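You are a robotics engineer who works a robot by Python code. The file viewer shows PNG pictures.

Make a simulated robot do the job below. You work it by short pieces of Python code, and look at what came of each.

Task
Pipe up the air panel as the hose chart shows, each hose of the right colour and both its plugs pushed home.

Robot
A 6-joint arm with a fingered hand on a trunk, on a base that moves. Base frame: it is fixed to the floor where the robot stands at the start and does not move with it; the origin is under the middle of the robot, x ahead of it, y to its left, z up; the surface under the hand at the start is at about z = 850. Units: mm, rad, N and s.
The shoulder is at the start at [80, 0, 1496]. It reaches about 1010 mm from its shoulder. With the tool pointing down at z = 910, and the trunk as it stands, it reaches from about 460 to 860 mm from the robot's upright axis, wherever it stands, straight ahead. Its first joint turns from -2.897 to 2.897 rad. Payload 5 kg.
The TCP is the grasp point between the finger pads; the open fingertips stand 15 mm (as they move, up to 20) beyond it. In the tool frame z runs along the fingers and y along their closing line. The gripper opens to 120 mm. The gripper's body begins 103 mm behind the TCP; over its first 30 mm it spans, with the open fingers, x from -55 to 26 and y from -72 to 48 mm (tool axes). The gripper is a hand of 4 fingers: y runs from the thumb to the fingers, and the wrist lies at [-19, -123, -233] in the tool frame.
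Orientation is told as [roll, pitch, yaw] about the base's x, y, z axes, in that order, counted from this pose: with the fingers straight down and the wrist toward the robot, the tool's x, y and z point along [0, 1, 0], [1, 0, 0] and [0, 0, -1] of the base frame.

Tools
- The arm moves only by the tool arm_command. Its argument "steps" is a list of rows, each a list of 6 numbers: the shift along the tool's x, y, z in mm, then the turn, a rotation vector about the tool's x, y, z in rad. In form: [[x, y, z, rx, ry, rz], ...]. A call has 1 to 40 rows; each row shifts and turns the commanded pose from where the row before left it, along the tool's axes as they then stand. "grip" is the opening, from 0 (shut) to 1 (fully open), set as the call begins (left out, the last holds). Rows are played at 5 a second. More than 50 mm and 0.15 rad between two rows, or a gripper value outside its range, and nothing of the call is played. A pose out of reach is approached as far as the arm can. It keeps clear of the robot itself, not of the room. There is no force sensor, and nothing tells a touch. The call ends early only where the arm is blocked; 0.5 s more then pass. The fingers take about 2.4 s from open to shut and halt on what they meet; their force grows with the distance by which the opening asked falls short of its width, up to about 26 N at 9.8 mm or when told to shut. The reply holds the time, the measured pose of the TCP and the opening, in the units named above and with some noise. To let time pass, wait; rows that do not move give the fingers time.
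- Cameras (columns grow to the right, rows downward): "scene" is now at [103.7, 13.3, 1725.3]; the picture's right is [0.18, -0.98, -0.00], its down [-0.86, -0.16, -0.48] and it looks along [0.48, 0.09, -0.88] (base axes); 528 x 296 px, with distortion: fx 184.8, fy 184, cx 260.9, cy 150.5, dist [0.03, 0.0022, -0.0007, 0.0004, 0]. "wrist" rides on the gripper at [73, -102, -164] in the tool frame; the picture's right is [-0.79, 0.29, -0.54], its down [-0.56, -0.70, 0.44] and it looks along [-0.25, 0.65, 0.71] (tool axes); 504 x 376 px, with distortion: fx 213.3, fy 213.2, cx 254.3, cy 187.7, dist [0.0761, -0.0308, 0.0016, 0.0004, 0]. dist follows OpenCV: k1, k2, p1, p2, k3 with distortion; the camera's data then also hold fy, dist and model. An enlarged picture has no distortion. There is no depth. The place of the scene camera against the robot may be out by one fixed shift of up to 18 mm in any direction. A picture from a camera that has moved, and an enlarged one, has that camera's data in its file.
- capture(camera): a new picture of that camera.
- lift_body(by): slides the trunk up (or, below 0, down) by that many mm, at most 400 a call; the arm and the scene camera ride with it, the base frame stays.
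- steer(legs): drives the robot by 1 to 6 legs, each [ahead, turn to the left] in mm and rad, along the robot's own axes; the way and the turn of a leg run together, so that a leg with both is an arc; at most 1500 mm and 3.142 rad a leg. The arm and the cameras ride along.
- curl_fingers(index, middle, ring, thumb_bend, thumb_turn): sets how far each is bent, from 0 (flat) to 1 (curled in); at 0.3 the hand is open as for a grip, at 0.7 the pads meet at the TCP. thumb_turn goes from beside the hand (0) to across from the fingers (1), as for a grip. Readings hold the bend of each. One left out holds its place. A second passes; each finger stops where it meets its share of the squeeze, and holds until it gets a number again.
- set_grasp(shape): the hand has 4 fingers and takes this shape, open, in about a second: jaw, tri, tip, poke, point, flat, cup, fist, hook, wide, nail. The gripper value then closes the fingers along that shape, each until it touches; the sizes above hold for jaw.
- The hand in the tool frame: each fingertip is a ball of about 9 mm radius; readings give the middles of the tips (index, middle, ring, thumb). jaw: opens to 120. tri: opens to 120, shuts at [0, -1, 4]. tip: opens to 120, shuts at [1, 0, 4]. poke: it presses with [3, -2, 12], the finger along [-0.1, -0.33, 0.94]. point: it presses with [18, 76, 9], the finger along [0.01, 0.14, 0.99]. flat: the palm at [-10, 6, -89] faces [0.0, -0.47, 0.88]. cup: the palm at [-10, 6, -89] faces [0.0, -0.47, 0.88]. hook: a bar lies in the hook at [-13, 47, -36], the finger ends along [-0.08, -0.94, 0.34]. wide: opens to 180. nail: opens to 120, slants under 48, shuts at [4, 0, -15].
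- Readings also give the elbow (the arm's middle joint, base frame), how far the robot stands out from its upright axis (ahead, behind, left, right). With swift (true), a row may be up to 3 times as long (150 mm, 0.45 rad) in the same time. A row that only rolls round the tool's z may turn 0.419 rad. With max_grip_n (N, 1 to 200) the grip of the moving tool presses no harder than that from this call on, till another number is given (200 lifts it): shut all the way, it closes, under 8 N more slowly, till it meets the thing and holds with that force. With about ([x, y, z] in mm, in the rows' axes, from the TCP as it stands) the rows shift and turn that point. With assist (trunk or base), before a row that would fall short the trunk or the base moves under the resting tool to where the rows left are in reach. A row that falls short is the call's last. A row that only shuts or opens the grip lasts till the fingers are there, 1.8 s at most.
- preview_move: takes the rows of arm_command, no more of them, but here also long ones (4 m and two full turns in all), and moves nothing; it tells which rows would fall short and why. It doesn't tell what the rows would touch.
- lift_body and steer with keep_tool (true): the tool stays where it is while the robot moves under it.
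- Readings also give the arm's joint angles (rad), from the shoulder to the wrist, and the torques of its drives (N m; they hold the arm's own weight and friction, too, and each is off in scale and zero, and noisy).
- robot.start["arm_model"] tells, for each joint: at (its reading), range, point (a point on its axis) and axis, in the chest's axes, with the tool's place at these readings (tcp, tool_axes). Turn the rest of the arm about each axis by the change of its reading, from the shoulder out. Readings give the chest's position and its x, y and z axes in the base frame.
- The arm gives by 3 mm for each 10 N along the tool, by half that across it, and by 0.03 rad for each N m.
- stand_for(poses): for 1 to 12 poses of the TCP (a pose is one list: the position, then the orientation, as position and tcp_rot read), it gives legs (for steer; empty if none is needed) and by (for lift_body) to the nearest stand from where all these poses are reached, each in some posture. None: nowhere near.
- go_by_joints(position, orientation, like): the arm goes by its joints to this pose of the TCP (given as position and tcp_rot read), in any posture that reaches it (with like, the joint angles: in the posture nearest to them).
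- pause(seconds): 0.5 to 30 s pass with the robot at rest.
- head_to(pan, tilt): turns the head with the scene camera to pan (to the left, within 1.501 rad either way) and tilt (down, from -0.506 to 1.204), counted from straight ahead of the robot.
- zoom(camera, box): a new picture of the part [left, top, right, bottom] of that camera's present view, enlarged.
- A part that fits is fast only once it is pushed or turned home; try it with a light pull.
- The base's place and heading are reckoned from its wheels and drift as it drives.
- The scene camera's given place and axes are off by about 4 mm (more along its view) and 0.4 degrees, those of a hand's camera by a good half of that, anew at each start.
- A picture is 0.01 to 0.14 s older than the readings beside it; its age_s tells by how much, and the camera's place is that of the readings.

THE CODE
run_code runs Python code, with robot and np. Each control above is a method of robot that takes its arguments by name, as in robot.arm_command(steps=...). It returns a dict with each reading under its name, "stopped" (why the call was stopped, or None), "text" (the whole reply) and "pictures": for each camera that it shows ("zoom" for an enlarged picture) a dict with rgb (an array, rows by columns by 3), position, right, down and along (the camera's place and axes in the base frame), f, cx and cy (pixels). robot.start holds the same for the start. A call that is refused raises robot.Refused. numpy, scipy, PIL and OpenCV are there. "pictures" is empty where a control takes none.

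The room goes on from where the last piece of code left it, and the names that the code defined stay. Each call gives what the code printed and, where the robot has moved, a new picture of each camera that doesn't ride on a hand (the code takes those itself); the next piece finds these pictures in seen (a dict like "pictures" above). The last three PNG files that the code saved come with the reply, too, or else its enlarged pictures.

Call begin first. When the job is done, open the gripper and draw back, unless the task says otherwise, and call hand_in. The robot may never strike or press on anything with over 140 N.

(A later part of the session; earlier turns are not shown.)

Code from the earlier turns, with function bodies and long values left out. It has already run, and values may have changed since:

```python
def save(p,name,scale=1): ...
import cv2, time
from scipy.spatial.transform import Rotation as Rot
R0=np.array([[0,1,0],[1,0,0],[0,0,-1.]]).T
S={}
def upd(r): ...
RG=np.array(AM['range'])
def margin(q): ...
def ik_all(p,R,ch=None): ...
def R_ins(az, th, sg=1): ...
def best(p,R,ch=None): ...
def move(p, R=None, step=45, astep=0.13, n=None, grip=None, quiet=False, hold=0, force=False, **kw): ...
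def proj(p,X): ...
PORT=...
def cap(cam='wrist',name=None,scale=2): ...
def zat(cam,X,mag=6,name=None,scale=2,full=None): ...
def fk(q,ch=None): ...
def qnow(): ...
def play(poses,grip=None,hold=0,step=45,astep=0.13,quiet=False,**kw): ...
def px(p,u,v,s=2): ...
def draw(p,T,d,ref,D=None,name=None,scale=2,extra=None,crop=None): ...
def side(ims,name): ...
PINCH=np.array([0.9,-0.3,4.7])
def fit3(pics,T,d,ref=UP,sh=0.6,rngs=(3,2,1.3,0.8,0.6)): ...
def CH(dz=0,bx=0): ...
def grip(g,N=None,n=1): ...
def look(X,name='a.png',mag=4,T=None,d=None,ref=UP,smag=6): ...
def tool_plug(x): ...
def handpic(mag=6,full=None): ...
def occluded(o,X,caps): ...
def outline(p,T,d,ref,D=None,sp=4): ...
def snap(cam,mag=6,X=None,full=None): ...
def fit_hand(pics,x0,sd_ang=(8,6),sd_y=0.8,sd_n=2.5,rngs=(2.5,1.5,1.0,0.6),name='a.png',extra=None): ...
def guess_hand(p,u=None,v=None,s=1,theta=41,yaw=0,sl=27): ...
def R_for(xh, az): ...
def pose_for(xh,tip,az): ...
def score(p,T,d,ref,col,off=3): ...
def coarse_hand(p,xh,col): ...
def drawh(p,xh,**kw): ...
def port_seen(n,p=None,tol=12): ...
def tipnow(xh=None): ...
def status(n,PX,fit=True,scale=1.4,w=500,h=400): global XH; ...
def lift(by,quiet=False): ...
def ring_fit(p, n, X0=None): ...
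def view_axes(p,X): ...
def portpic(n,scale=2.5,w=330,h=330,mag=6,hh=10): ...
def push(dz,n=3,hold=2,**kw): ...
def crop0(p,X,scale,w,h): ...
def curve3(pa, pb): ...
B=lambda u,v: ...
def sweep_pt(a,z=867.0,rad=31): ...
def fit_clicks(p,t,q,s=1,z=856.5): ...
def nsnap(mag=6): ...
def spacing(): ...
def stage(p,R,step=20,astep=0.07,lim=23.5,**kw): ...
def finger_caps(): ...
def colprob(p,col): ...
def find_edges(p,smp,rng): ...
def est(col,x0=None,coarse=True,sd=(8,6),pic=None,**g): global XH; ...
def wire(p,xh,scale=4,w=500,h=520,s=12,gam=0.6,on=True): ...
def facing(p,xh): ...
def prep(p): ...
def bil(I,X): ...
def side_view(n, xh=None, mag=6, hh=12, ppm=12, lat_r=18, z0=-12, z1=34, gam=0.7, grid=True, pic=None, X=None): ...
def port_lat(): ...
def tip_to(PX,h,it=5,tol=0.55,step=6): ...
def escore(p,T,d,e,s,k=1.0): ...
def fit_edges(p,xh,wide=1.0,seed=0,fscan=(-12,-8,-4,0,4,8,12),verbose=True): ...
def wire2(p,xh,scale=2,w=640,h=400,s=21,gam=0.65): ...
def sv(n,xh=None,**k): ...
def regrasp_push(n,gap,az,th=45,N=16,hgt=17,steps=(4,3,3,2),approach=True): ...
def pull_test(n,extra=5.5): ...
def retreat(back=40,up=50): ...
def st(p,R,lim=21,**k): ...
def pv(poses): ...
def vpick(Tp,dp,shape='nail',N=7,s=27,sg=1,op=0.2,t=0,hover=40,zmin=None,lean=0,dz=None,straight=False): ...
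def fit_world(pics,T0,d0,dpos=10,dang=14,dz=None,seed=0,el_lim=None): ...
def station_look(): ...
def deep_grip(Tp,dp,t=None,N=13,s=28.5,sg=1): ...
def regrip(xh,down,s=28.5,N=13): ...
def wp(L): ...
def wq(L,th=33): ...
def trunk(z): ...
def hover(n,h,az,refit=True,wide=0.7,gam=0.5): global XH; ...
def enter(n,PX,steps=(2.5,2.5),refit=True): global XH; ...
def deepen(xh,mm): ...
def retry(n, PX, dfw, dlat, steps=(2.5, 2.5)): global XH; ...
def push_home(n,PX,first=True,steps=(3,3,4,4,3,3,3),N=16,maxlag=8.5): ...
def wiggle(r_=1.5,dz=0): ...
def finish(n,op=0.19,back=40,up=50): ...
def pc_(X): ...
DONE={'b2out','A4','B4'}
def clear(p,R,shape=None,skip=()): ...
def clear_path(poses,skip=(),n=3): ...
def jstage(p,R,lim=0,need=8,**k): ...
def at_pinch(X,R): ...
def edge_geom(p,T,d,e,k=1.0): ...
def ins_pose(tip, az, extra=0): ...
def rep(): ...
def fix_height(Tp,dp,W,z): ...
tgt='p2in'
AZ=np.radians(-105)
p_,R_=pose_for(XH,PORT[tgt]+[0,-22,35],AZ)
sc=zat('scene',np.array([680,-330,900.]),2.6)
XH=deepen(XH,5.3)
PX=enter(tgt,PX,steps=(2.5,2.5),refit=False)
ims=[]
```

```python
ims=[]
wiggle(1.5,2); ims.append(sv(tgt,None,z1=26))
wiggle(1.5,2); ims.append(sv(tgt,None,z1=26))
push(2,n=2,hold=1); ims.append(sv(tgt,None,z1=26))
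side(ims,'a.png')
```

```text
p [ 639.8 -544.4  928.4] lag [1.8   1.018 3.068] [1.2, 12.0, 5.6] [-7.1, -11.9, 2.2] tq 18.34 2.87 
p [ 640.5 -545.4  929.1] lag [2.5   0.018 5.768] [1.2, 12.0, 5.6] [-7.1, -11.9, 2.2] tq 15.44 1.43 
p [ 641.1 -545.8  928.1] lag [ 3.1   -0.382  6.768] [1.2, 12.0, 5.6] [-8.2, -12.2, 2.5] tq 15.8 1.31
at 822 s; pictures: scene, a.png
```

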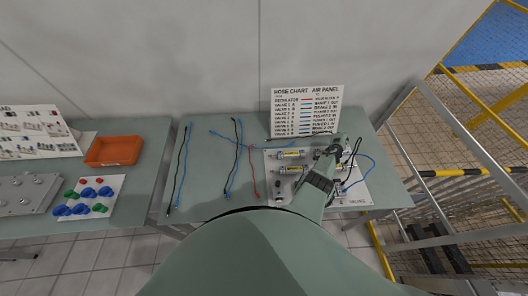

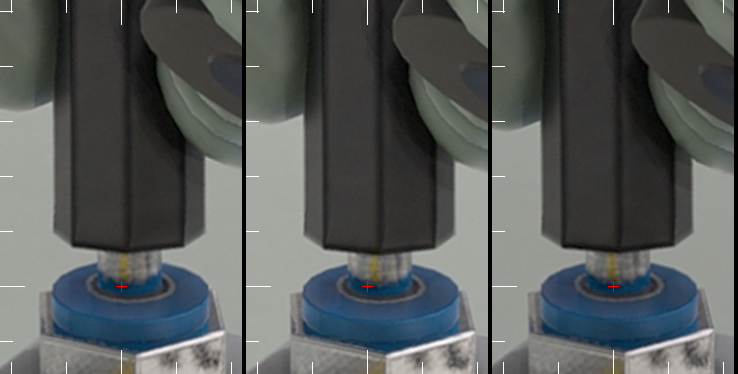

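```python
lag=S['p'][2]-S['pc'][2]; push(-(lag+2.5),n=3,hold=1)
grip(0.2,None,0); a_=sv(tgt,None,z1=26)
Rg=R_ins(AZ,np.radians(47)); print(clear(PORT[tgt]+[0,0,15]-Rg@PINCH,Rg,skip=(tgt,)))
ims=regrasp_push(tgt,6,AZ,th=47,hgt=16,steps=(4,3,3),approach=False); side([a_]+ims[-4:],'a.png')
```

```text
p [ 641.2 -544.1  929.3] lag [ 3.2    1.318 -1.3  ] [1.2, 12.0, 5.6] [-7.2, -11.4, 2.1] tq 21.85 7.63 
grip 0.2 w 25.0 [0.6, 21.7, 4.2] [-0.7, -23.3, 2.9]
[(11.5, 'p2', 0), (23.5, 'p2rod', 3), (59.2, 'panel', 0)]
Traceback (most recent call last):
  File "code195", line 4, in <module>
    ims=regrasp_push(tgt,6,AZ,th=47,hgt=16,steps=(4,3,3),approach=False); side([a_]+ims[-4:],'a.png')
  File "code101", line 5, in regrasp_push
    goto(Pg,R,step=8,hold=1,quiet=True); servo(Pg,R,tol=1.2,atol=.03,it=2)
                                         ~~~~~^^^^^^^^^^^^^^^^^^^^^^^^^^^^
  File "code26", line 20, in servo
    move(S['pc']+e*gain,Rot.from_rotvec(ea*gain).as_matrix()@S['Rc'],quiet=True,hold=1)
    ~~~~^^^^^^^^^^^^^^^^^^^^^^^^^^^^^^^^^^^^^^^^^^^^^^^^^^^^^^^^^^^^^^^^^^^^^^^^^^^^^^^
  File "code8", line 17, in move
    if m<0.01 and not force: raise RuntimeError('path margin %.2f q=%s'%(m,q))
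                             ^^^^^^^^^^^^^^^^^^^^^^^^^^^^^^^^^^^^^^^^^^^^^^^^^
RuntimeError: path margin -9.00 q=[ 0.66   0.849  0.     0.208 -1.096 -0.307  0.282]
at 827 s; pictures: scene, 1657_zoom.png
```

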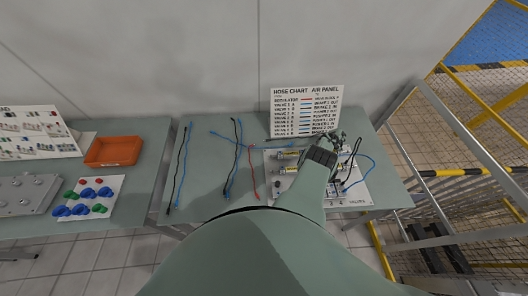

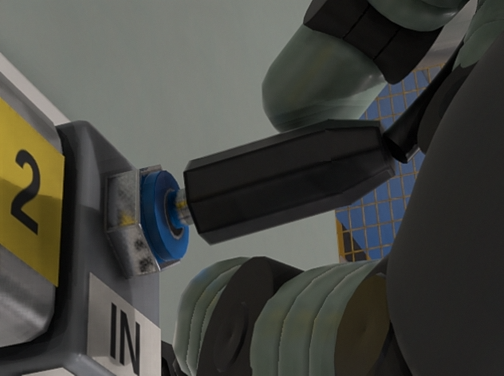

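```python
print(S['p'],S['pc'],S['r']['joint angles'])
move(S['pc']-S['Rc'][:,2]*14,step=7,force=True,hold=1)
trunk(1490); print(S['r']['joint angles'])
a_=sv(tgt,None,z1=50,ppm=7,lat_r=25); w=cap('wrist'); side([a_,w['rgb']],'a.png')
```

```text
[ 642.3 -539.5  932.7] [ 641.354 -542.997  935.395] [0.656, 0.876, 0.0, 0.134, -1.241, -0.286, 0.433]
at [ 644.2 -536.7  937.2] err [ 0.344 -2.878 -8.47 ] [-0.002 -0.001 -0.006] w 24.9 margin -0.14
trunk [0.1, -0.2, 1559.8] tool off [ 1.344 -3.978 -8.17 ] None
[0.648, 0.93, 0.0, 0.037, -1.389, -0.29, 0.597]
at 829 s; pictures: scene, a.png
```

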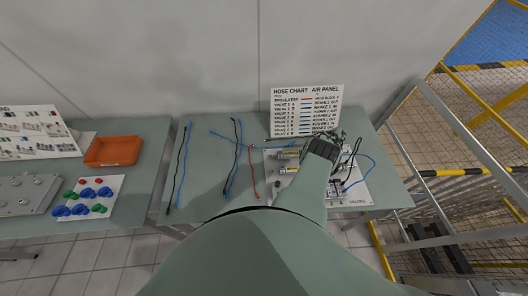

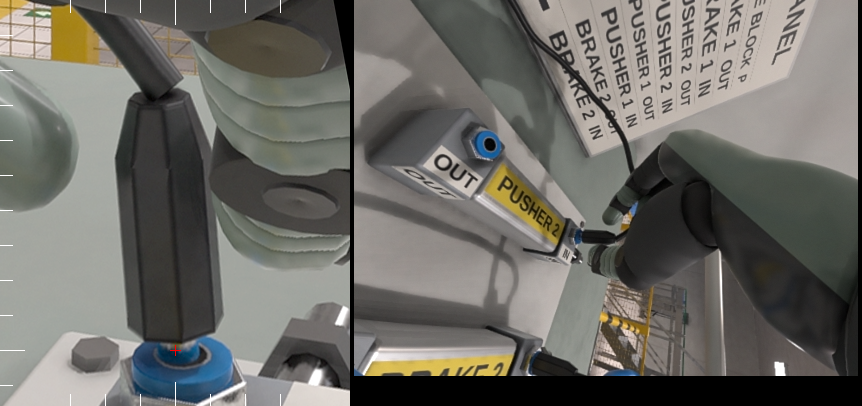

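```python
print(S['r']['text'][:500])
move(S['pc']-S['Rc'][:,2]*22+[0,0,4],step=7,force=True,hold=1); print(S['r']['joint angles'])
trunk(1490); print(S['r']['joint angles'],S['r']['text'][:300])
```

```text
time: 828.4
position: [645.2, -537.8, 937.5]
tcp_rot: [-0.748, 0.002, -0.266]
gripper_width: 24.9
shape: tip
bend: [0.61, 0.93, 0.95, 0.61, 1.0]
fingertips: [[1.0, 21.0, 4.6], [-11.1, -3.7, -54.9], [-33.4, -8.8, -65.7], [-0.7, -23.3, 2.9]]
joint angles: [0.648, 0.93, 0.0, 0.037, -1.389, -0.29, 0.597]
joint torques: [0.31, 28.22, -0.06, 8.04, -0.47, 0.27, 0.03]
elbow: [359.0, -211.7, 1346.4]
out of reach, approached as far as the arm can: row 1
trunk travel left (down, up): [-838.0, 2.0]
robot x,
!! time: 831.8
position: [646.3, -538.0, 938.5]
tcp_rot: [-0.748, 0.002, -0.266]
gripper_width: 24.9
shape: tip
bend: [0.61, 0.93, 0.95, 0.61, 1.0]
fingertips: [[1.0, 21.0, 4.6], [-11.1, -3.7, -54.9], [-33.4, -8.8, -65.7], [-0.7, -23.3, 2.9]]
joint angles: [0.646, 0.934, 0.0, 0.033, -1.389, -0.29, 0.599]
joint torques: [-0.13, 28.58, -0.49, 7.76, -0.37, 0.07, -0.03]
elbow: [356.8, -213.0, 1346.0]
out of reach, approached as far as the arm can: row 1 (row 1: joint 3 at its end (1 is at the shoulder); short by 5.0 mm and 0.0 rad)
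joints allow a turn about the tool's z of: [0.175, 0.0]
trunk travel left (down, up): [-838.0, 2.0]
robot x, y, heading: [-1.2, -3.4, 0.0]
stands out: [714.0, 296.0, 338.0, 564.0]
chest position: [-0.0, -0.2, 1559.8]
chest axes: [[1.0, 0.0, 0.0001], [0.0, 1.0, 0.0001], [-0.0001, -0.0001, 1.0]]
head pan, tilt: [-0.148, 1.0]
at [ 646.3 -538.   938.5] err [ -1.488 -18.595 -27.315] [-0.002 -0.003 -0.006] w 24.9 margin -0.35
[0.646, 0.934, 0.0, 0.033, -1.389, -0.29, 0.599]
trunk [0.8, -0.8, 1558.5] tool off [-0.1  0.9 -0.5] None
[0.646, 0.929, 0.0, 0.049, -1.358, -0.293, 0.565] time: 832.8
position: [646.2, -537.1, 938.0]
tcp_rot: [-0.748, 0.002, -0.266]
gripper_width: 24.9
shape: tip
bend: [0.61, 0.93, 0.95, 0.61, 1.0]
fingertips: [[1.0, 21.0, 4.6], [-11.6, -3.7, -55.5], [-33.4, -8.8, -65.7], [-0.7, -23.3, 2.9]]
joint angles: [0.646, 0.929, 0.0, 0.049, -1.358, -0.293, 0.5
at 833 s; pictures: scene
```

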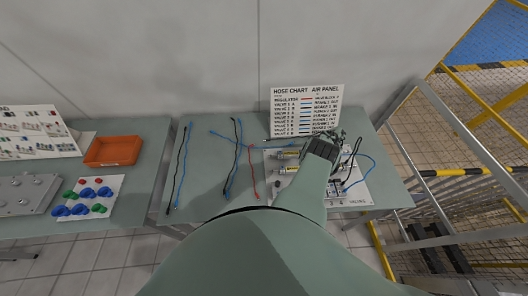

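```python
q0=qnow(); print(RG[3],q0)
Pt=S['p']-S['R'][:,2]*25+[0,0,3]
sols=ik_all(Pt,S['R']); 
for q in sols: print(q.round(2),round(margin(q),2))
q1=min([q for q in sols if q[3]>0.3],key=lambda q:np.abs(q-q0).sum())
p00,R00=fk(q0)
for f_ in np.linspace(0,1,9):
    pp,RR=fk(q0+(q1-q0)*f_); print(round(f_,2),(pp-p00).round(1),(R00.T@(pp-p00)).round(1),Rot.from_matrix(R00.T@RR).as_rotvec().round(3))
print(S['R'].T@(PORT[tgt]+[0,0,25]-S['p']))
```

```text
[0.035 2.566] [ 0.646  0.939  0.     0.021 -1.412 -0.289  0.622]
[ 0.62  0.66  0.    0.68 -0.65 -0.52 -0.18] 0.65
[0.62 0.66 0.   0.68 2.49 0.52 2.96] 0.04
0.0 [0. 0. 0.] [0. 0. 0.] [-0. -0.  0.]
0.12 [ 1.2 -4.4  3.2] [-5.1  2.3  0.3] [ 0.006 -0.016  0.015]
0.25 [ 1.8 -6.8  6.2] [-8.6  3.5 -0.4] [ 0.011 -0.028  0.026]
0.38 [ 2.  -7.3  8.8] [-10.7   3.8  -2. ] [ 0.017 -0.034  0.033]
0.5 [ 2.  -5.9 11.1] [-11.3   3.5  -4.7] [ 0.02  -0.035  0.036]
0.62 [ 2.1 -2.7 13.4] [-10.6   2.7  -8.4] [ 0.021 -0.031  0.034]
0.75 [ 2.5  2.3 15.6] [ -8.5   1.7 -13.4] [ 0.019 -0.024  0.027]
0.88 [ 3.2  9.  18. ] [ -5.3   0.7 -19.7] [ 0.012 -0.013  0.016]
1.0 [ 4.4 17.3 20.8] [ -1.1  -0.3 -27.4] [-0.  0.  0.]
[-2.695 -3.643 11.454]
at 833 s; pictures: none, as the robot has not moved
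```

```python
grip(0.36,None,0)
r=upd(robot.go_by_joints(position=[float(x) for x in Pt],orientation=[float(x) for x in S['r']['tcp_rot']],like=[float(x) for x in q1]))
S['pc']=Pt.copy(); S['Rc']=S['R'].copy(); print(r['text'][:520])
a_=sv(tgt,None,z1=50,ppm=7,lat_r=25); w=cap('wrist'); side([a_,w['rgb']],'a.png')
```

```text
grip 0.36 w 44.9 [0.6, 30.2, 4.4] [0.6, -32.6, 2.7]
time: 838.7
position: [651.5, -521.0, 959.4]
tcp_rot: [-0.746, 0.004, -0.265]
gripper_width: 43.0
shape: tip
bend: [0.55, 0.93, 0.95, 0.55, 1.0]
fingertips: [[0.1, 30.5, 5.1], [-10.5, -3.8, -54.9], [-33.4, -8.8, -65.7], [0.6, -32.6, 2.7]]
joint angles: [0.62, 0.661, 0.0, 0.674, -0.648, -0.522, -0.185]
joint torques: [0.65, 26.64, -0.66, 9.84, -0.65, 1.31, 0.05]
elbow: [310.6, -162.9, 1260.4]
trunk travel left (down, up): [-837.0, 3.0]
robot x, y, heading: [-1.2, -3.4, 0.0]
stands out: [719.0, 296.0, 338.0, 548.0]
c
at 839 s; pictures: scene, a.png
```

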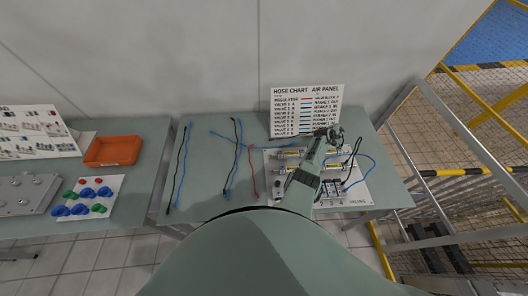

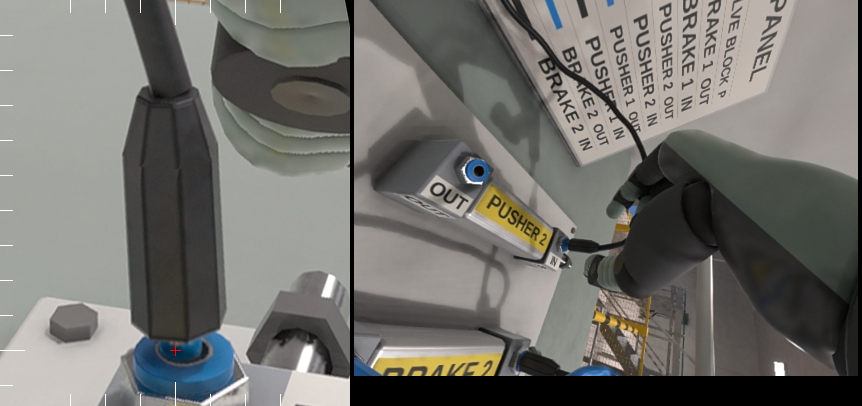

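```python
trunk(1490); grip(0.22,16,0)
ims=regrasp_push(tgt,6,AZ,th=47,hgt=16,steps=(4,3,3),approach=False); side(ims[-4:],'a.png'); print(S['r']['joint angles'])
```

```text
trunk [-1.3, -0.6, 1488.5] tool off [ 0.395  0.703 -0.226] None
grip 0.22 w 25.9 [0.4, 22.1, 4.3] [0.0, -23.0, 2.2]
servo left [ 0.054  0.621 -0.405] [-0.005 -0.003  0.003] its 0
grip 0 w 10.4 [1.7, 12.0, 5.8] [0.4, -14.5, 2.5]
spacing 26.736304905502557
p [ 642.1 -543.5  932.3] lag [1.341 0.282 3.179] [1.7, 12.0, 5.8] [0.4, -14.5, 2.5] tq 21.02 7.05 
p [ 642.2 -543.6  931.9] lag [1.441 0.182 5.779] [1.7, 12.0, 5.8] [-1.2, -14.3, 2.9] tq 18.83 5.6 
p [ 641.4 -543.4  930.2] lag [0.641 0.382 7.079] [1.7, 12.0, 5.8] [-1.2, -14.3, 2.9] tq 16.32 4.75 
[0.66, 0.635, 0.0, 0.836, -0.503, -0.599, -0.37]
at 849 s; pictures: scene, a.png
```

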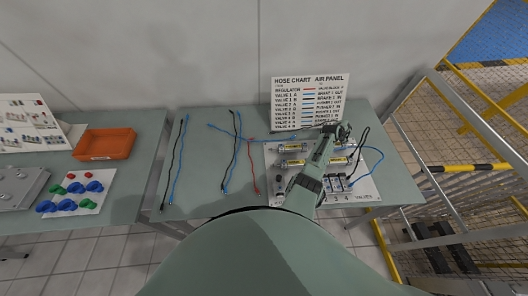

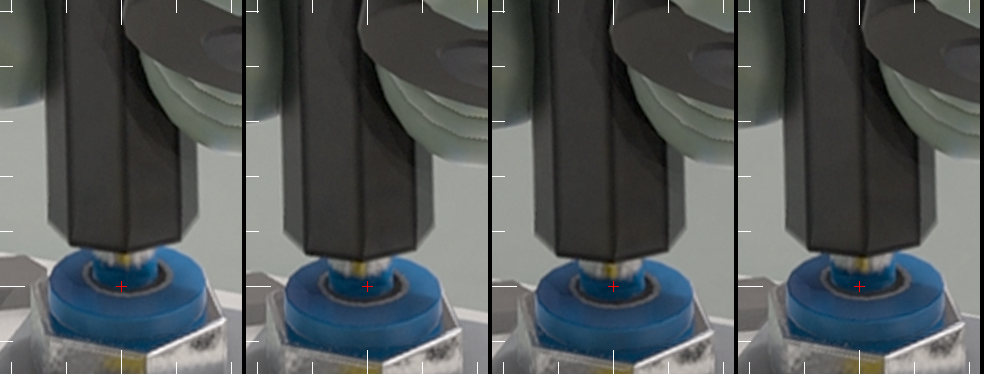

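```python
ims=[]
move(S['pc']+[-1.0,2.0,0],step=2,hold=2,quiet=True); rep(); ims.append(sv(tgt,None,z1=26))
wiggle(1.8,1); ims.append(sv(tgt,None,z1=26))
wiggle(1.8,1.5); ims.append(sv(tgt,None,z1=26))
side(ims,'a.png')
```

```text
[ 642.  -541.3  930.4] lag [2.241 0.482 7.279] [1.7, 12.0, 5.8] [-1.2, -14.3, 2.9] 16.06 4.12
p [ 641.8 -542.9  928.3] lag [ 2.041 -1.118  6.179] [2.5, 11.1, 4.5] [-2.2, -13.4, 2.6] tq 16.57 3.68 
p [ 640.9 -543.9  927.1] lag [ 1.141 -2.118  6.479] [2.5, 11.1, 4.5] [-2.2, -13.4, 2.6] tq 18.18 4.54
at 854 s; pictures: scene, a.png
```

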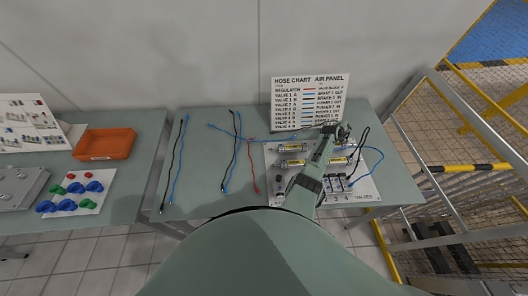

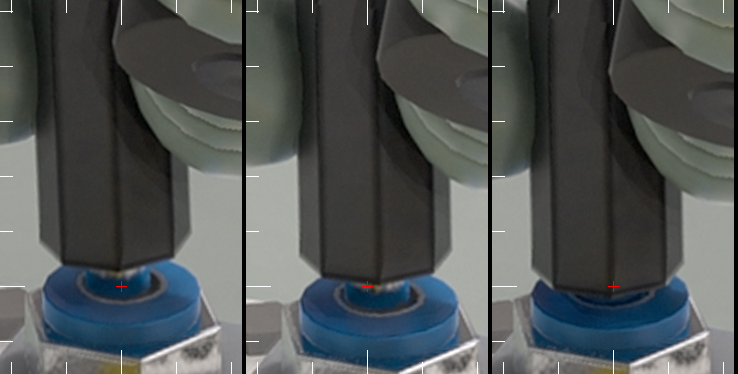

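```python
ims=[]
wiggle(1.5,2); ims.append(sv(tgt,None,z1=26))
wiggle(1.5,2); ims.append(sv(tgt,None,z1=26))
push(1.5,n=2,hold=1); ims.append(sv(tgt,None,z1=26))
side(ims,'a.png')
```

```text
p [ 642.4 -542.6  925.5] lag [ 2.641 -0.818  6.879] [2.5, 11.1, 4.5] [-2.2, -13.4, 2.6] tq 17.68 4.59 
p [ 642.2 -542.6  925.2] lag [ 2.441 -0.818  8.579] [2.5, 11.1, 4.5] [-2.2, -13.4, 2.6] tq 16.52 4.7 
p [ 641.2 -543.4  926.7] lag [ 1.441 -1.618 11.579] [2.5, 11.1, 4.5] [-2.2, -13.4, 2.6] tq 14.5 2.49
at 859 s; pictures: scene, a.png
```

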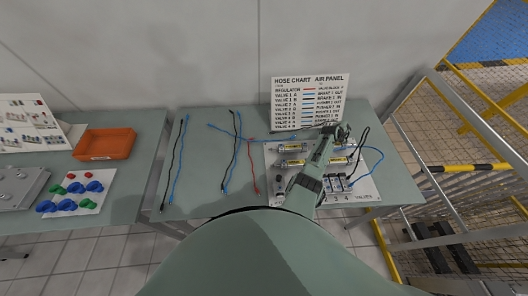

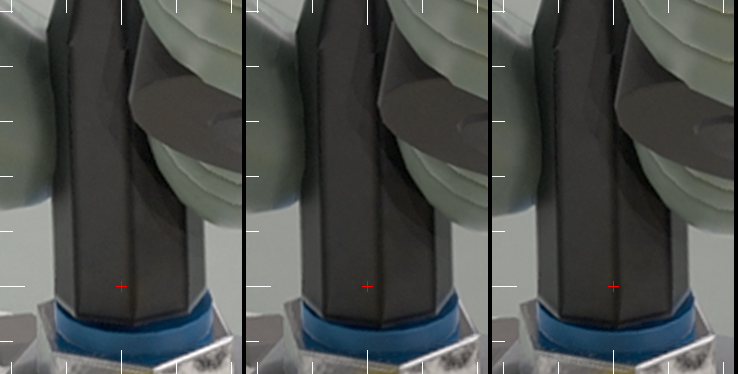

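```python
def seal(n,op=0.2):
    ims=[pull_test(n,2.5)]
    push(7,n=3,hold=1); ims.append(sv(n,None,z1=26))
    lag=S['p'][2]-S['pc'][2]; push(-lag+0.5,n=2,hold=1)
    grip(op,None,0); ims.append(sv(n,None,z1=26)); DONE.add(n); return ims
ims=seal(tgt)
move(S['pc']-S['Rc'][:,2]*45,step=10,quiet=True); move(S['pc']+[-15,70,50],step=18,quiet=True); move(S['pc']+[-50,120,40],step=25,quiet=True); print(S['p'])
side(ims,'a.png'); sc=zat('scene',np.array([680,-280,900.]),2.8); save(sc,'b.png',2)
```

```text
p [ 641.1 -543.2  926.9] lag [ 1.341 -1.418 -1.8  ] [2.5, 11.1, 4.5] [-1.1, -14.0, 2.4] tq 26.25 11.56 
p [ 640.9 -543.4  927.2] lag [ 1.141 -1.618 -4.   ] [2.5, 11.1, 4.5] [-0.3, -13.5, 3.3] tq 32.47 14.03 
p [ 639.4 -543.3  927.6] lag [-0.359 -1.518 -2.1  ] [2.3, 11.9, 4.7] [-0.3, -13.5, 3.3] tq 31.85 14.68 
p [ 640.2 -542.5  927.1] lag [ 0.441 -0.718  4.4  ] [2.3, 11.9, 4.7] [-0.3, -13.5, 3.3] tq 24.45 9.84 
p [ 639.9 -542.9  927.2] lag [ 0.141 -1.118  0.6  ] [2.3, 11.9, 4.7] [-0.3, -13.5, 3.3] tq 27.78 11.78 
grip 0.2 w 25.2 [0.8, 20.5, 5.2] [0.5, -22.0, 3.0]
[ 583.1 -322.9 1049.5]
at 870 s; pictures: scene, a.png, b.png
```

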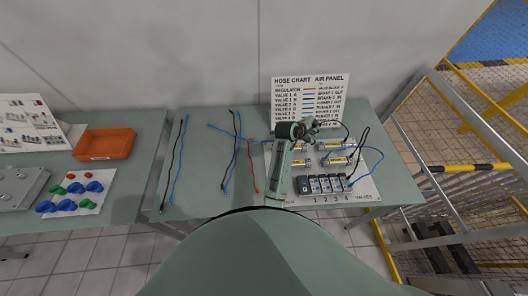

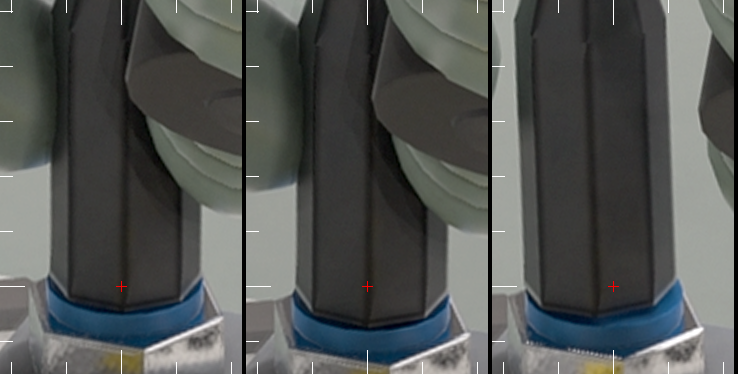

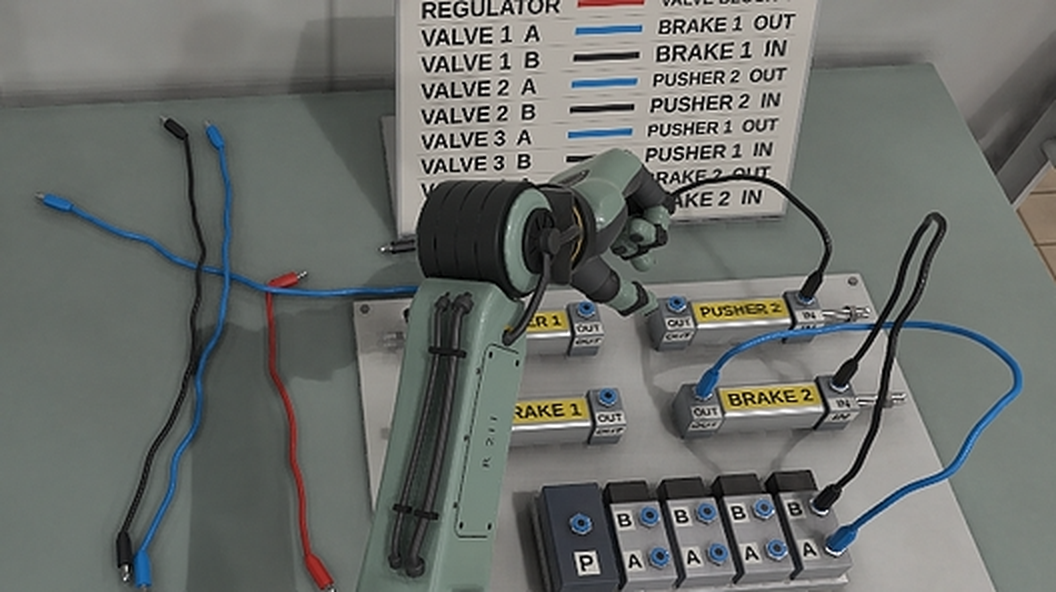

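```python
move([540,-100,1050],step=30,quiet=True); move([520,60,1050],R_ins(np.radians(-70),np.radians(47)),step=30,quiet=True); print(S['p'])
sc=zat('scene',np.array([750,-270,870.]),5); save(sc,'a.png',2)
w=zat('wrist',np.array([770,-200,870.]),2.5); save(w,'b.png',2)
```

```text
[ 521.3   58.7 1048.1]
at 874 s; pictures: scene, a.png, b.png
```

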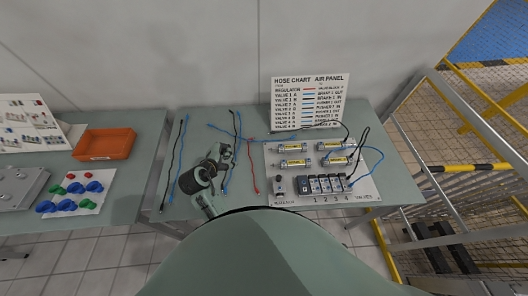

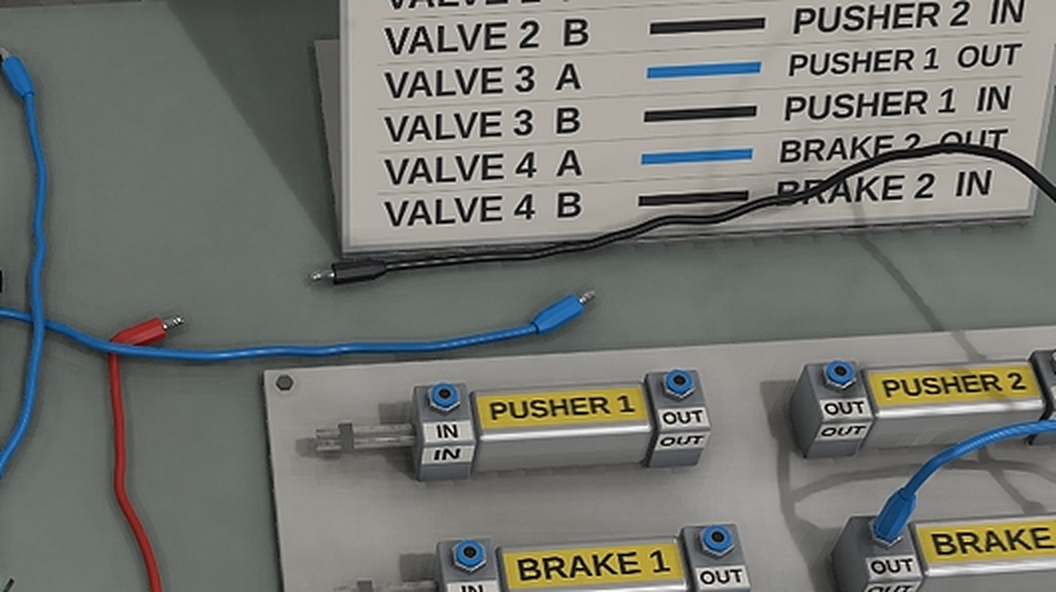

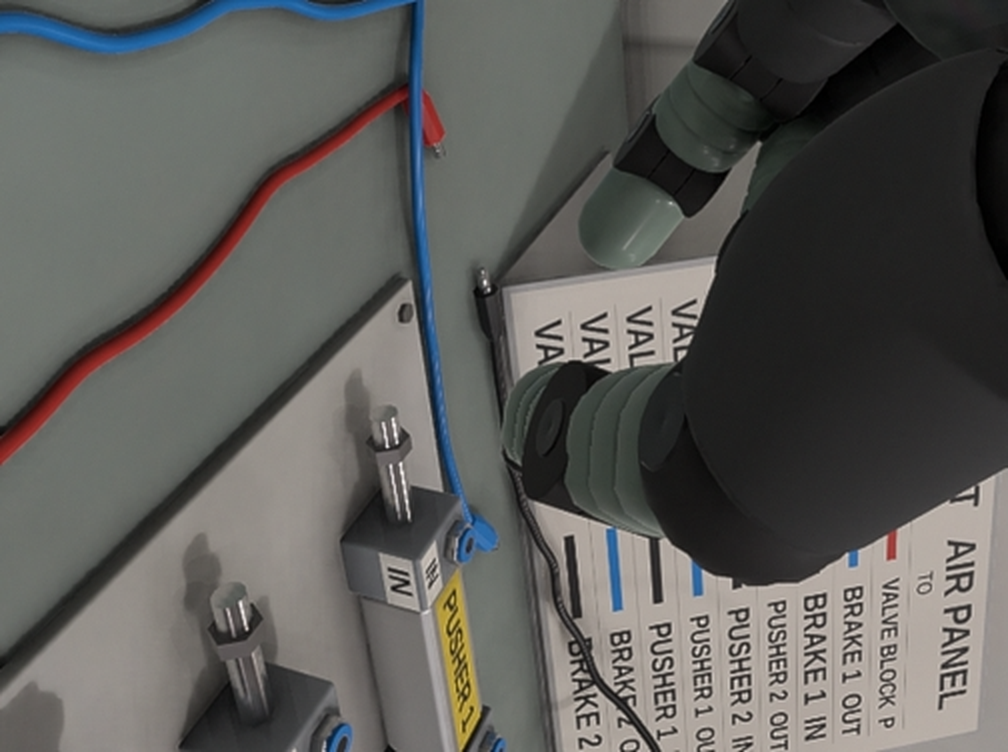

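```python
def R_fwd(pitch,yaw=0):
    # fingers pitched forward from straight down by 'pitch' degrees, tool x to the left
    return Rot.from_euler('z',yaw,degrees=True).as_matrix()@Rot.from_euler('y',-pitch,degrees=True).as_matrix()@R0
Rf=R_fwd(42); print(Rf.round(2))
grip(0.3,10,0)
jstage(np.array([660,-120,1040.]),Rf); stage(np.array([680,-390,1030.]),Rf,step=30,lim=0,hold=1)
Wv=cap('wrist'); save(Wv,'b.png',2)
Wz=zat('wrist',np.array([770,-330,900.]),2); save(Wz,'c.png',2)
```

```text
[[ 0.    0.74  0.67]
 [ 1.    0.    0.  ]
 [ 0.    0.67 -0.74]]
grip 0.3 w 35.3 [0.5, 26.7, 5.0] [0.4, -28.0, 2.6]
jpath n 14 low 1015 tcp box [ 538. -120. 1028.] [ 660.   59. 1040.] hand xmax 678 margin 0.38
clearance (127.9, 'p1rod', 3)
at [ 659.6 -117.9 1038.1] spacing 54.8
at [ 679.8 -389.8 1029.8] spacing 54.8 [0.5, 26.7, 5.0] [0.4, -28.0, 2.6]
at 881 s; pictures: scene, b.png, c.png
```

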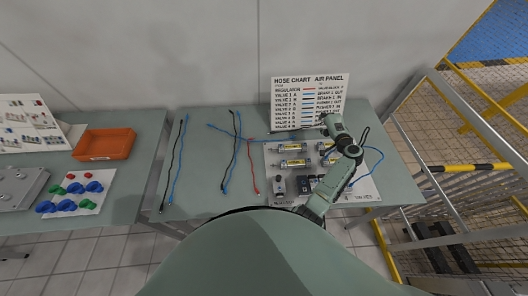

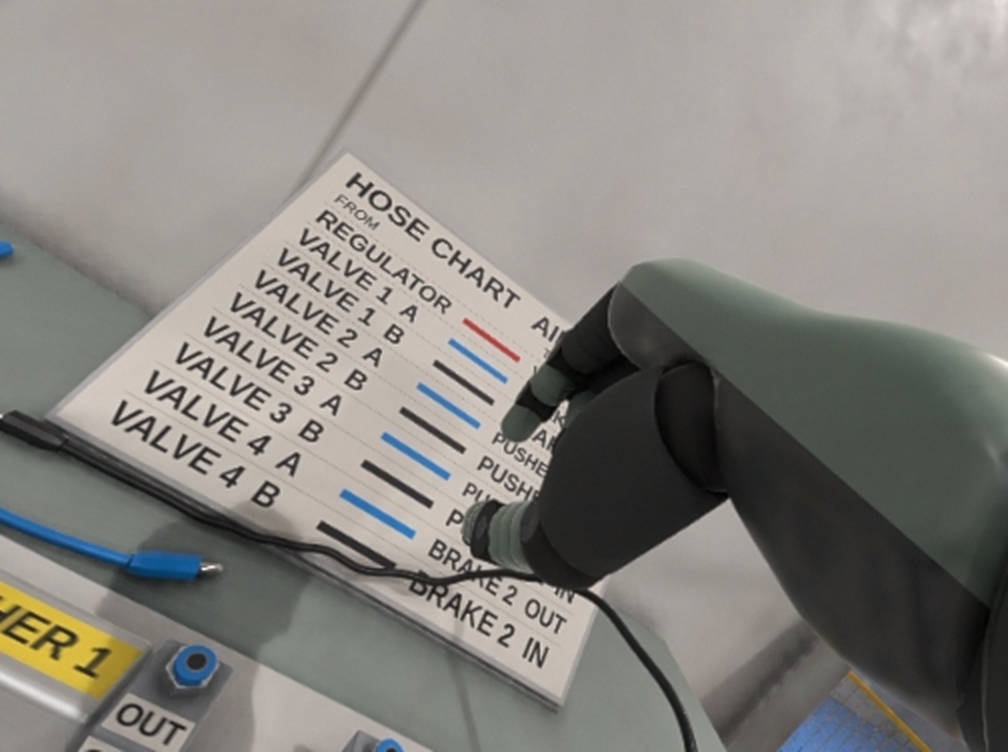

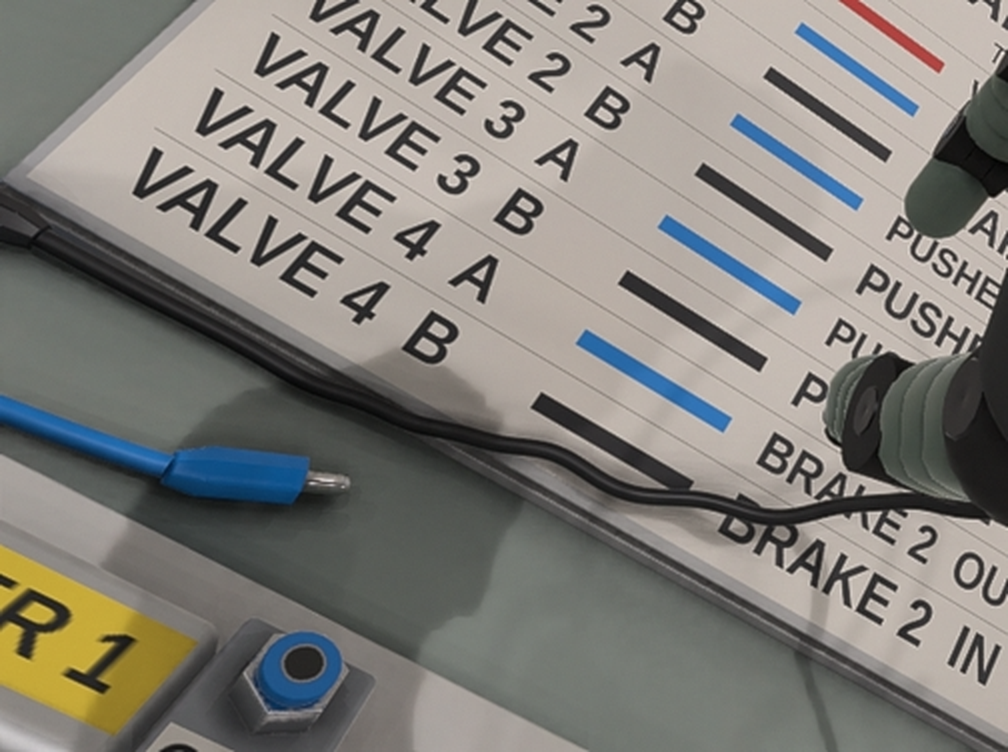

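```python
def polyd(P,poly):
    poly=np.array(poly,float); A,B=poly[:-1],poly[1:]; t=np.clip(((P[:,None]-A)*(B-A)).sum(2)/((B-A)**2).sum(1),0,1)
    return np.linalg.norm(P[:,None]-(A+t[...,None]*(B-A)),axis=2).min(1)
def hose3d(pA,pts,others,zr=(852,1250),s=2):
    out=[]
    for u,v in pts:
        o,d=px(pA,u,v,s); ts=np.arange(40,1500,1.0); X=o+ts[:,None]*d; X=X[(X[:,2]>zr[0])&(X[:,2]<zr[1])]
        e=sum((polyd(proj(p,X)*s,poly)/s/p['f']*((X-p['position'])@p['along']))**2 for p,poly in others); k=e.argmin(); out.append(X[k]); print((u,v),X[k].round(0),'res %.1f'%np.sqrt(e[k]))
    return np.array(out)
scp=[(388,267),(530,257),(600,242),(670,220),(720,216),(770,202),(810,195),(860,168),(900,155),(950,148),(1000,160),(1050,192)]
wp=[(490,335),(505,430),(512,470),(528,522),(553,568),(558,610),(575,645),(603,685),(630,715),(655,750)]
Hs=hose3d(Wz,[(300,380),(420,425),(540,445),(620,490),(700,503),(770,517),(850,505),(930,503)],[(sc,scp),(w,wp)])
Hs2=hose3d(Wz,[(770,517),(850,505),(930,503)],[(sc,scp)])
```

```text
(300, 380) [ 790. -279.  855.] res 1.0
(420, 425) [ 793. -319.  857.] res 0.4
(540, 445) [ 790. -357.  874.] res 0.8
(620, 490) [ 795. -392.  869.] res 0.3
(700, 503) [ 784. -416.  886.] res 2.0
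(770, 517) [ 784. -442.  894.] res 1.9
(850, 505) [ 779. -462.  917.] res 1.4
(930, 503) [ 778. -487.  934.] res 3.8
(770, 517) [ 781. -440.  896.] res 0.1
(850, 505) [ 777. -461.  918.] res 0.1
(930, 503) [ 770. -482.  938.] res 0.2
at 881 s; pictures: none, as the robot has not moved
```

```python
Wy=zat('wrist',np.array([730,-530,960.]),1.6); save(Wy,'a.png',2)
Hs3=hose3d(sc,[(900,155),(950,148),(1000,160),(1025,173),(1050,192)],[(Wv,[(430,581),(480,573),(540,576),(590,592),(615,620),(645,662),(675,705),(692,750)])])
s3=zat('scene',np.array([700,-530,950.]),5); save(s3,'b.png',2)
```

```text
(900, 155) [ 772. -484.  935.] res 0.1
(950, 148) [ 758. -502.  955.] res 0.0
(1000, 160) [ 730. -514.  973.] res 0.0
(1025, 173) [ 719. -525.  973.] res 0.2
(1050, 192) [ 704. -533.  973.] res 0.2
at 881 s; pictures: a.png, b.png
```

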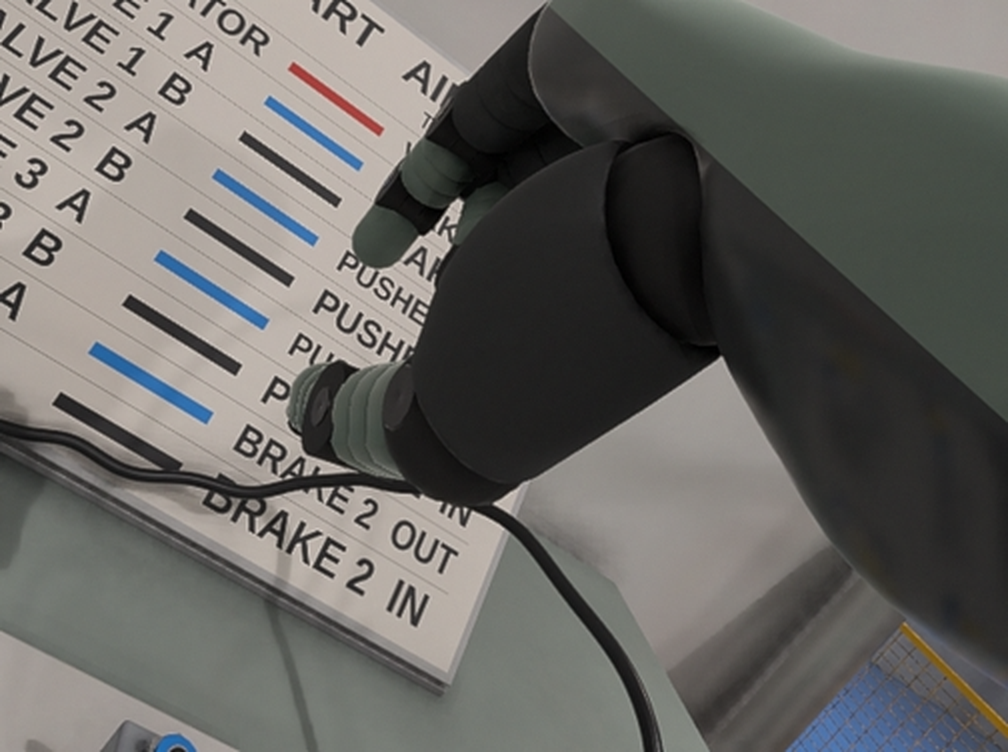

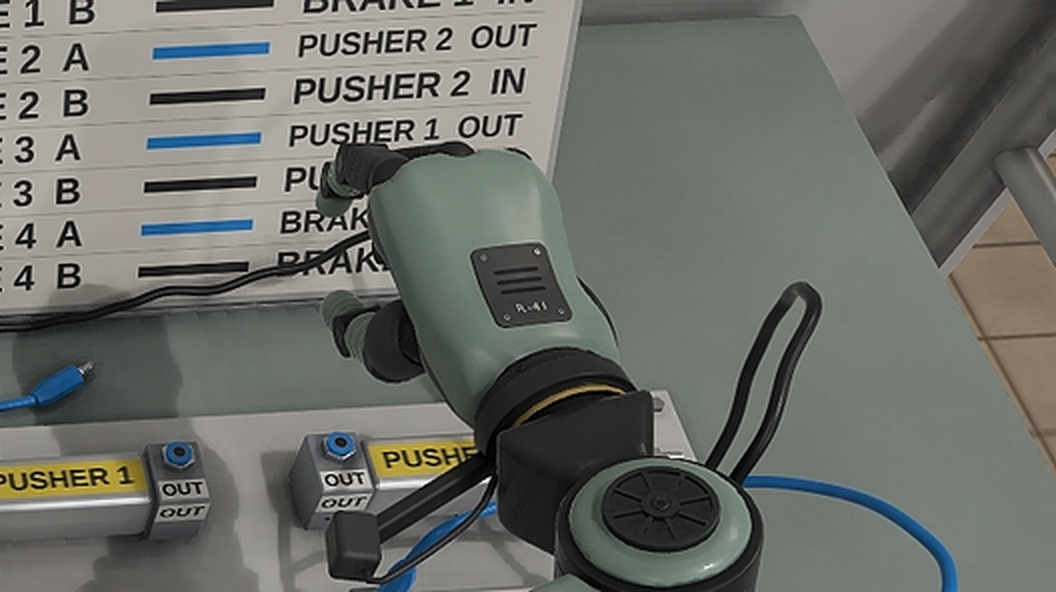

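```python
Rr=R_fwd(15,-62); Hx=np.array([725,-519,973.]); Pr=Hx+Rr[:,2]*17
Pa=Pr-Rr[:,2]*65
print(best(Pr,Rr),clear(Pr,Rr),clear_path([(Pa,Rr),(Pr,Rr)]),pv([(Pa,Rr),(Pr,Rr)]))
stage(S['pc']+[0,0,15],Rf,lim=0); stage(Pa,Rr,step=25,astep=0.1,lim=0,hold=1)
W1=zat('wrist',Hx,2.5); a_=draw(W1,None,None,None,scale=1.2); uv=proj(W1,Hx)[0]*1.2; cv2.circle(a_,(int(uv[0]),int(uv[1])),5,(255,0,0),1)
stage(Pr,Rr,step=12,lim=0,hold=1)
W2=zat('wrist',Hx,2.5); b_=draw(W2,None,None,None,scale=1.2); uv=proj(W2,Hx)[0]*1.2; cv2.circle(b_,(int(uv[0]),int(uv[1])),5,(255,0,0),1)
side([a_,b_],'a.png')
```

```text
0.48005551288549686 [(47.3, 'chart', 2), (67.4, 'port p2in', 9), (73.9, 'p2', 3)] (47.3, 'chart', 2) True
at [ 682.3 -389.9 1046.3] spacing 54.8 [0.5, 26.7, 5.0] [0.4, -28.0, 2.6]
at [ 719.4 -505.5 1020.3] spacing 54.8 [0.5, 26.7, 5.0] [0.4, -28.0, 2.6]
at [ 726.3 -522.6  957.3] spacing 54.8 [0.5, 26.7, 5.0] [0.4, -28.0, 2.6]
at 886 s; pictures: scene, a.png
```

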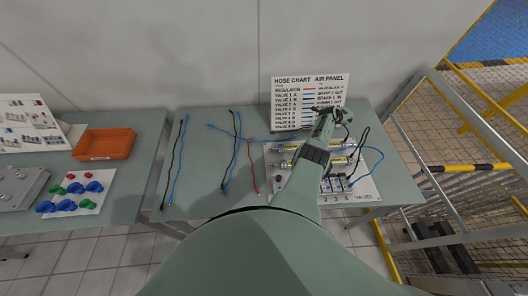

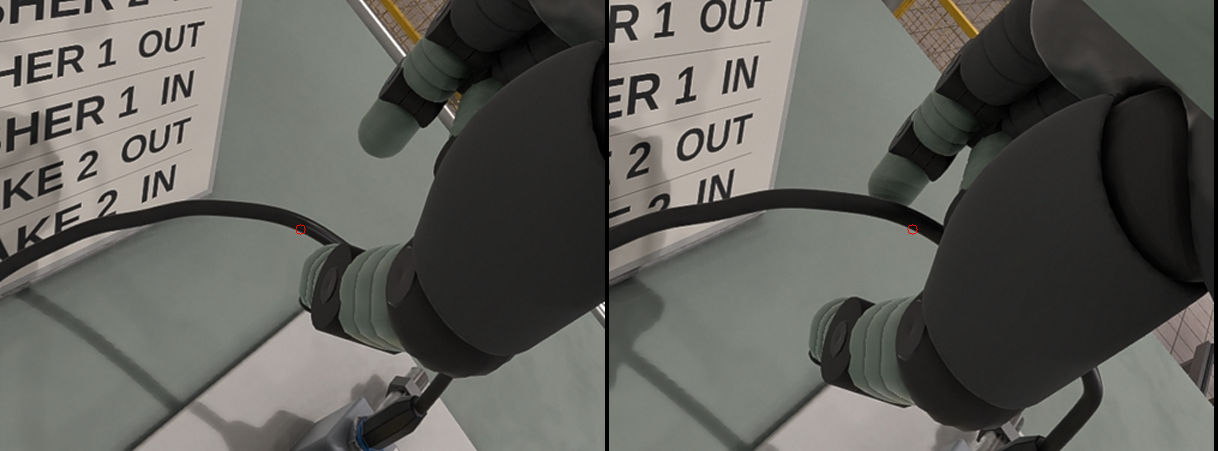

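```python
grip(0,4,0); print(spacing())
Ws=[(np.array([715,-505,1000.]),R_fwd(12,-52)),(np.array([685,-440,1030.]),R_fwd(10,-25)),(np.array([655,-360,1040.]),R_fwd(8,-8))]
print(clear_path(Ws),pv(Ws))
play(Ws,step=12,astep=0.06,hold=2,quiet=True); print(S['p'],spacing())
w=cap('wrist'); save(w,'a.png',2); sc=zat('scene',np.array([720,-280,900.]),4); save(sc,'b.png',2)
```

```text
grip 0 w 0.0 [2.8, 5.6, 5.7] [-0.2, -9.1, 5.0]
15.01932089010685
(51.3, 'chart', 2) True
[ 655.2 -364.8 1038.1] 13.819913169047048
at 893 s; pictures: scene, a.png, b.png
```

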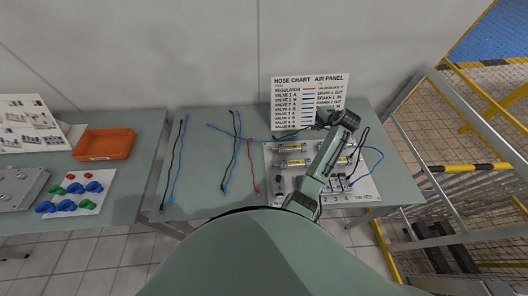

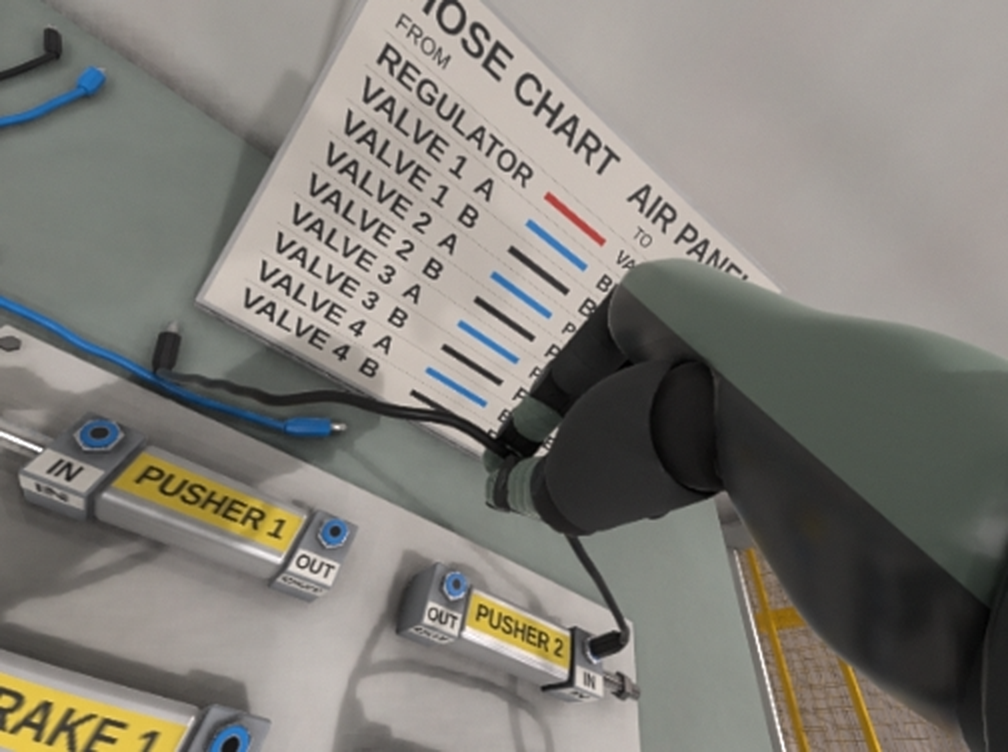

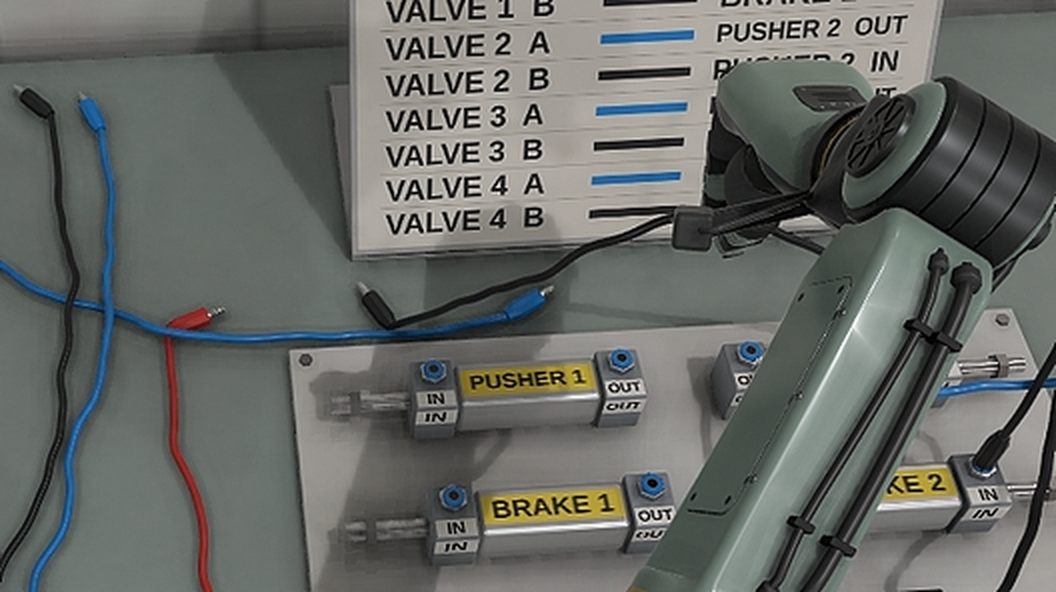

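```python
Ws=[(np.array([660,-290,1070.]),R_fwd(8,0)),(np.array([660,-240,1075.]),R_fwd(8,0))]
print(clear_path(Ws),pv(Ws))
play(Ws,step=12,astep=0.06,hold=2,quiet=True); print(S['p'],spacing())
w=cap('wrist'); save(w,'a.png',2); sc=zat('scene',np.array([680,-230,900.]),4); save(sc,'b.png',2)
```

```text
(125.3, 'port p1out', 3) True
[ 661.2 -245.8 1071.7] 15.071496276083538
at 897 s; pictures: scene, a.png, b.png
```

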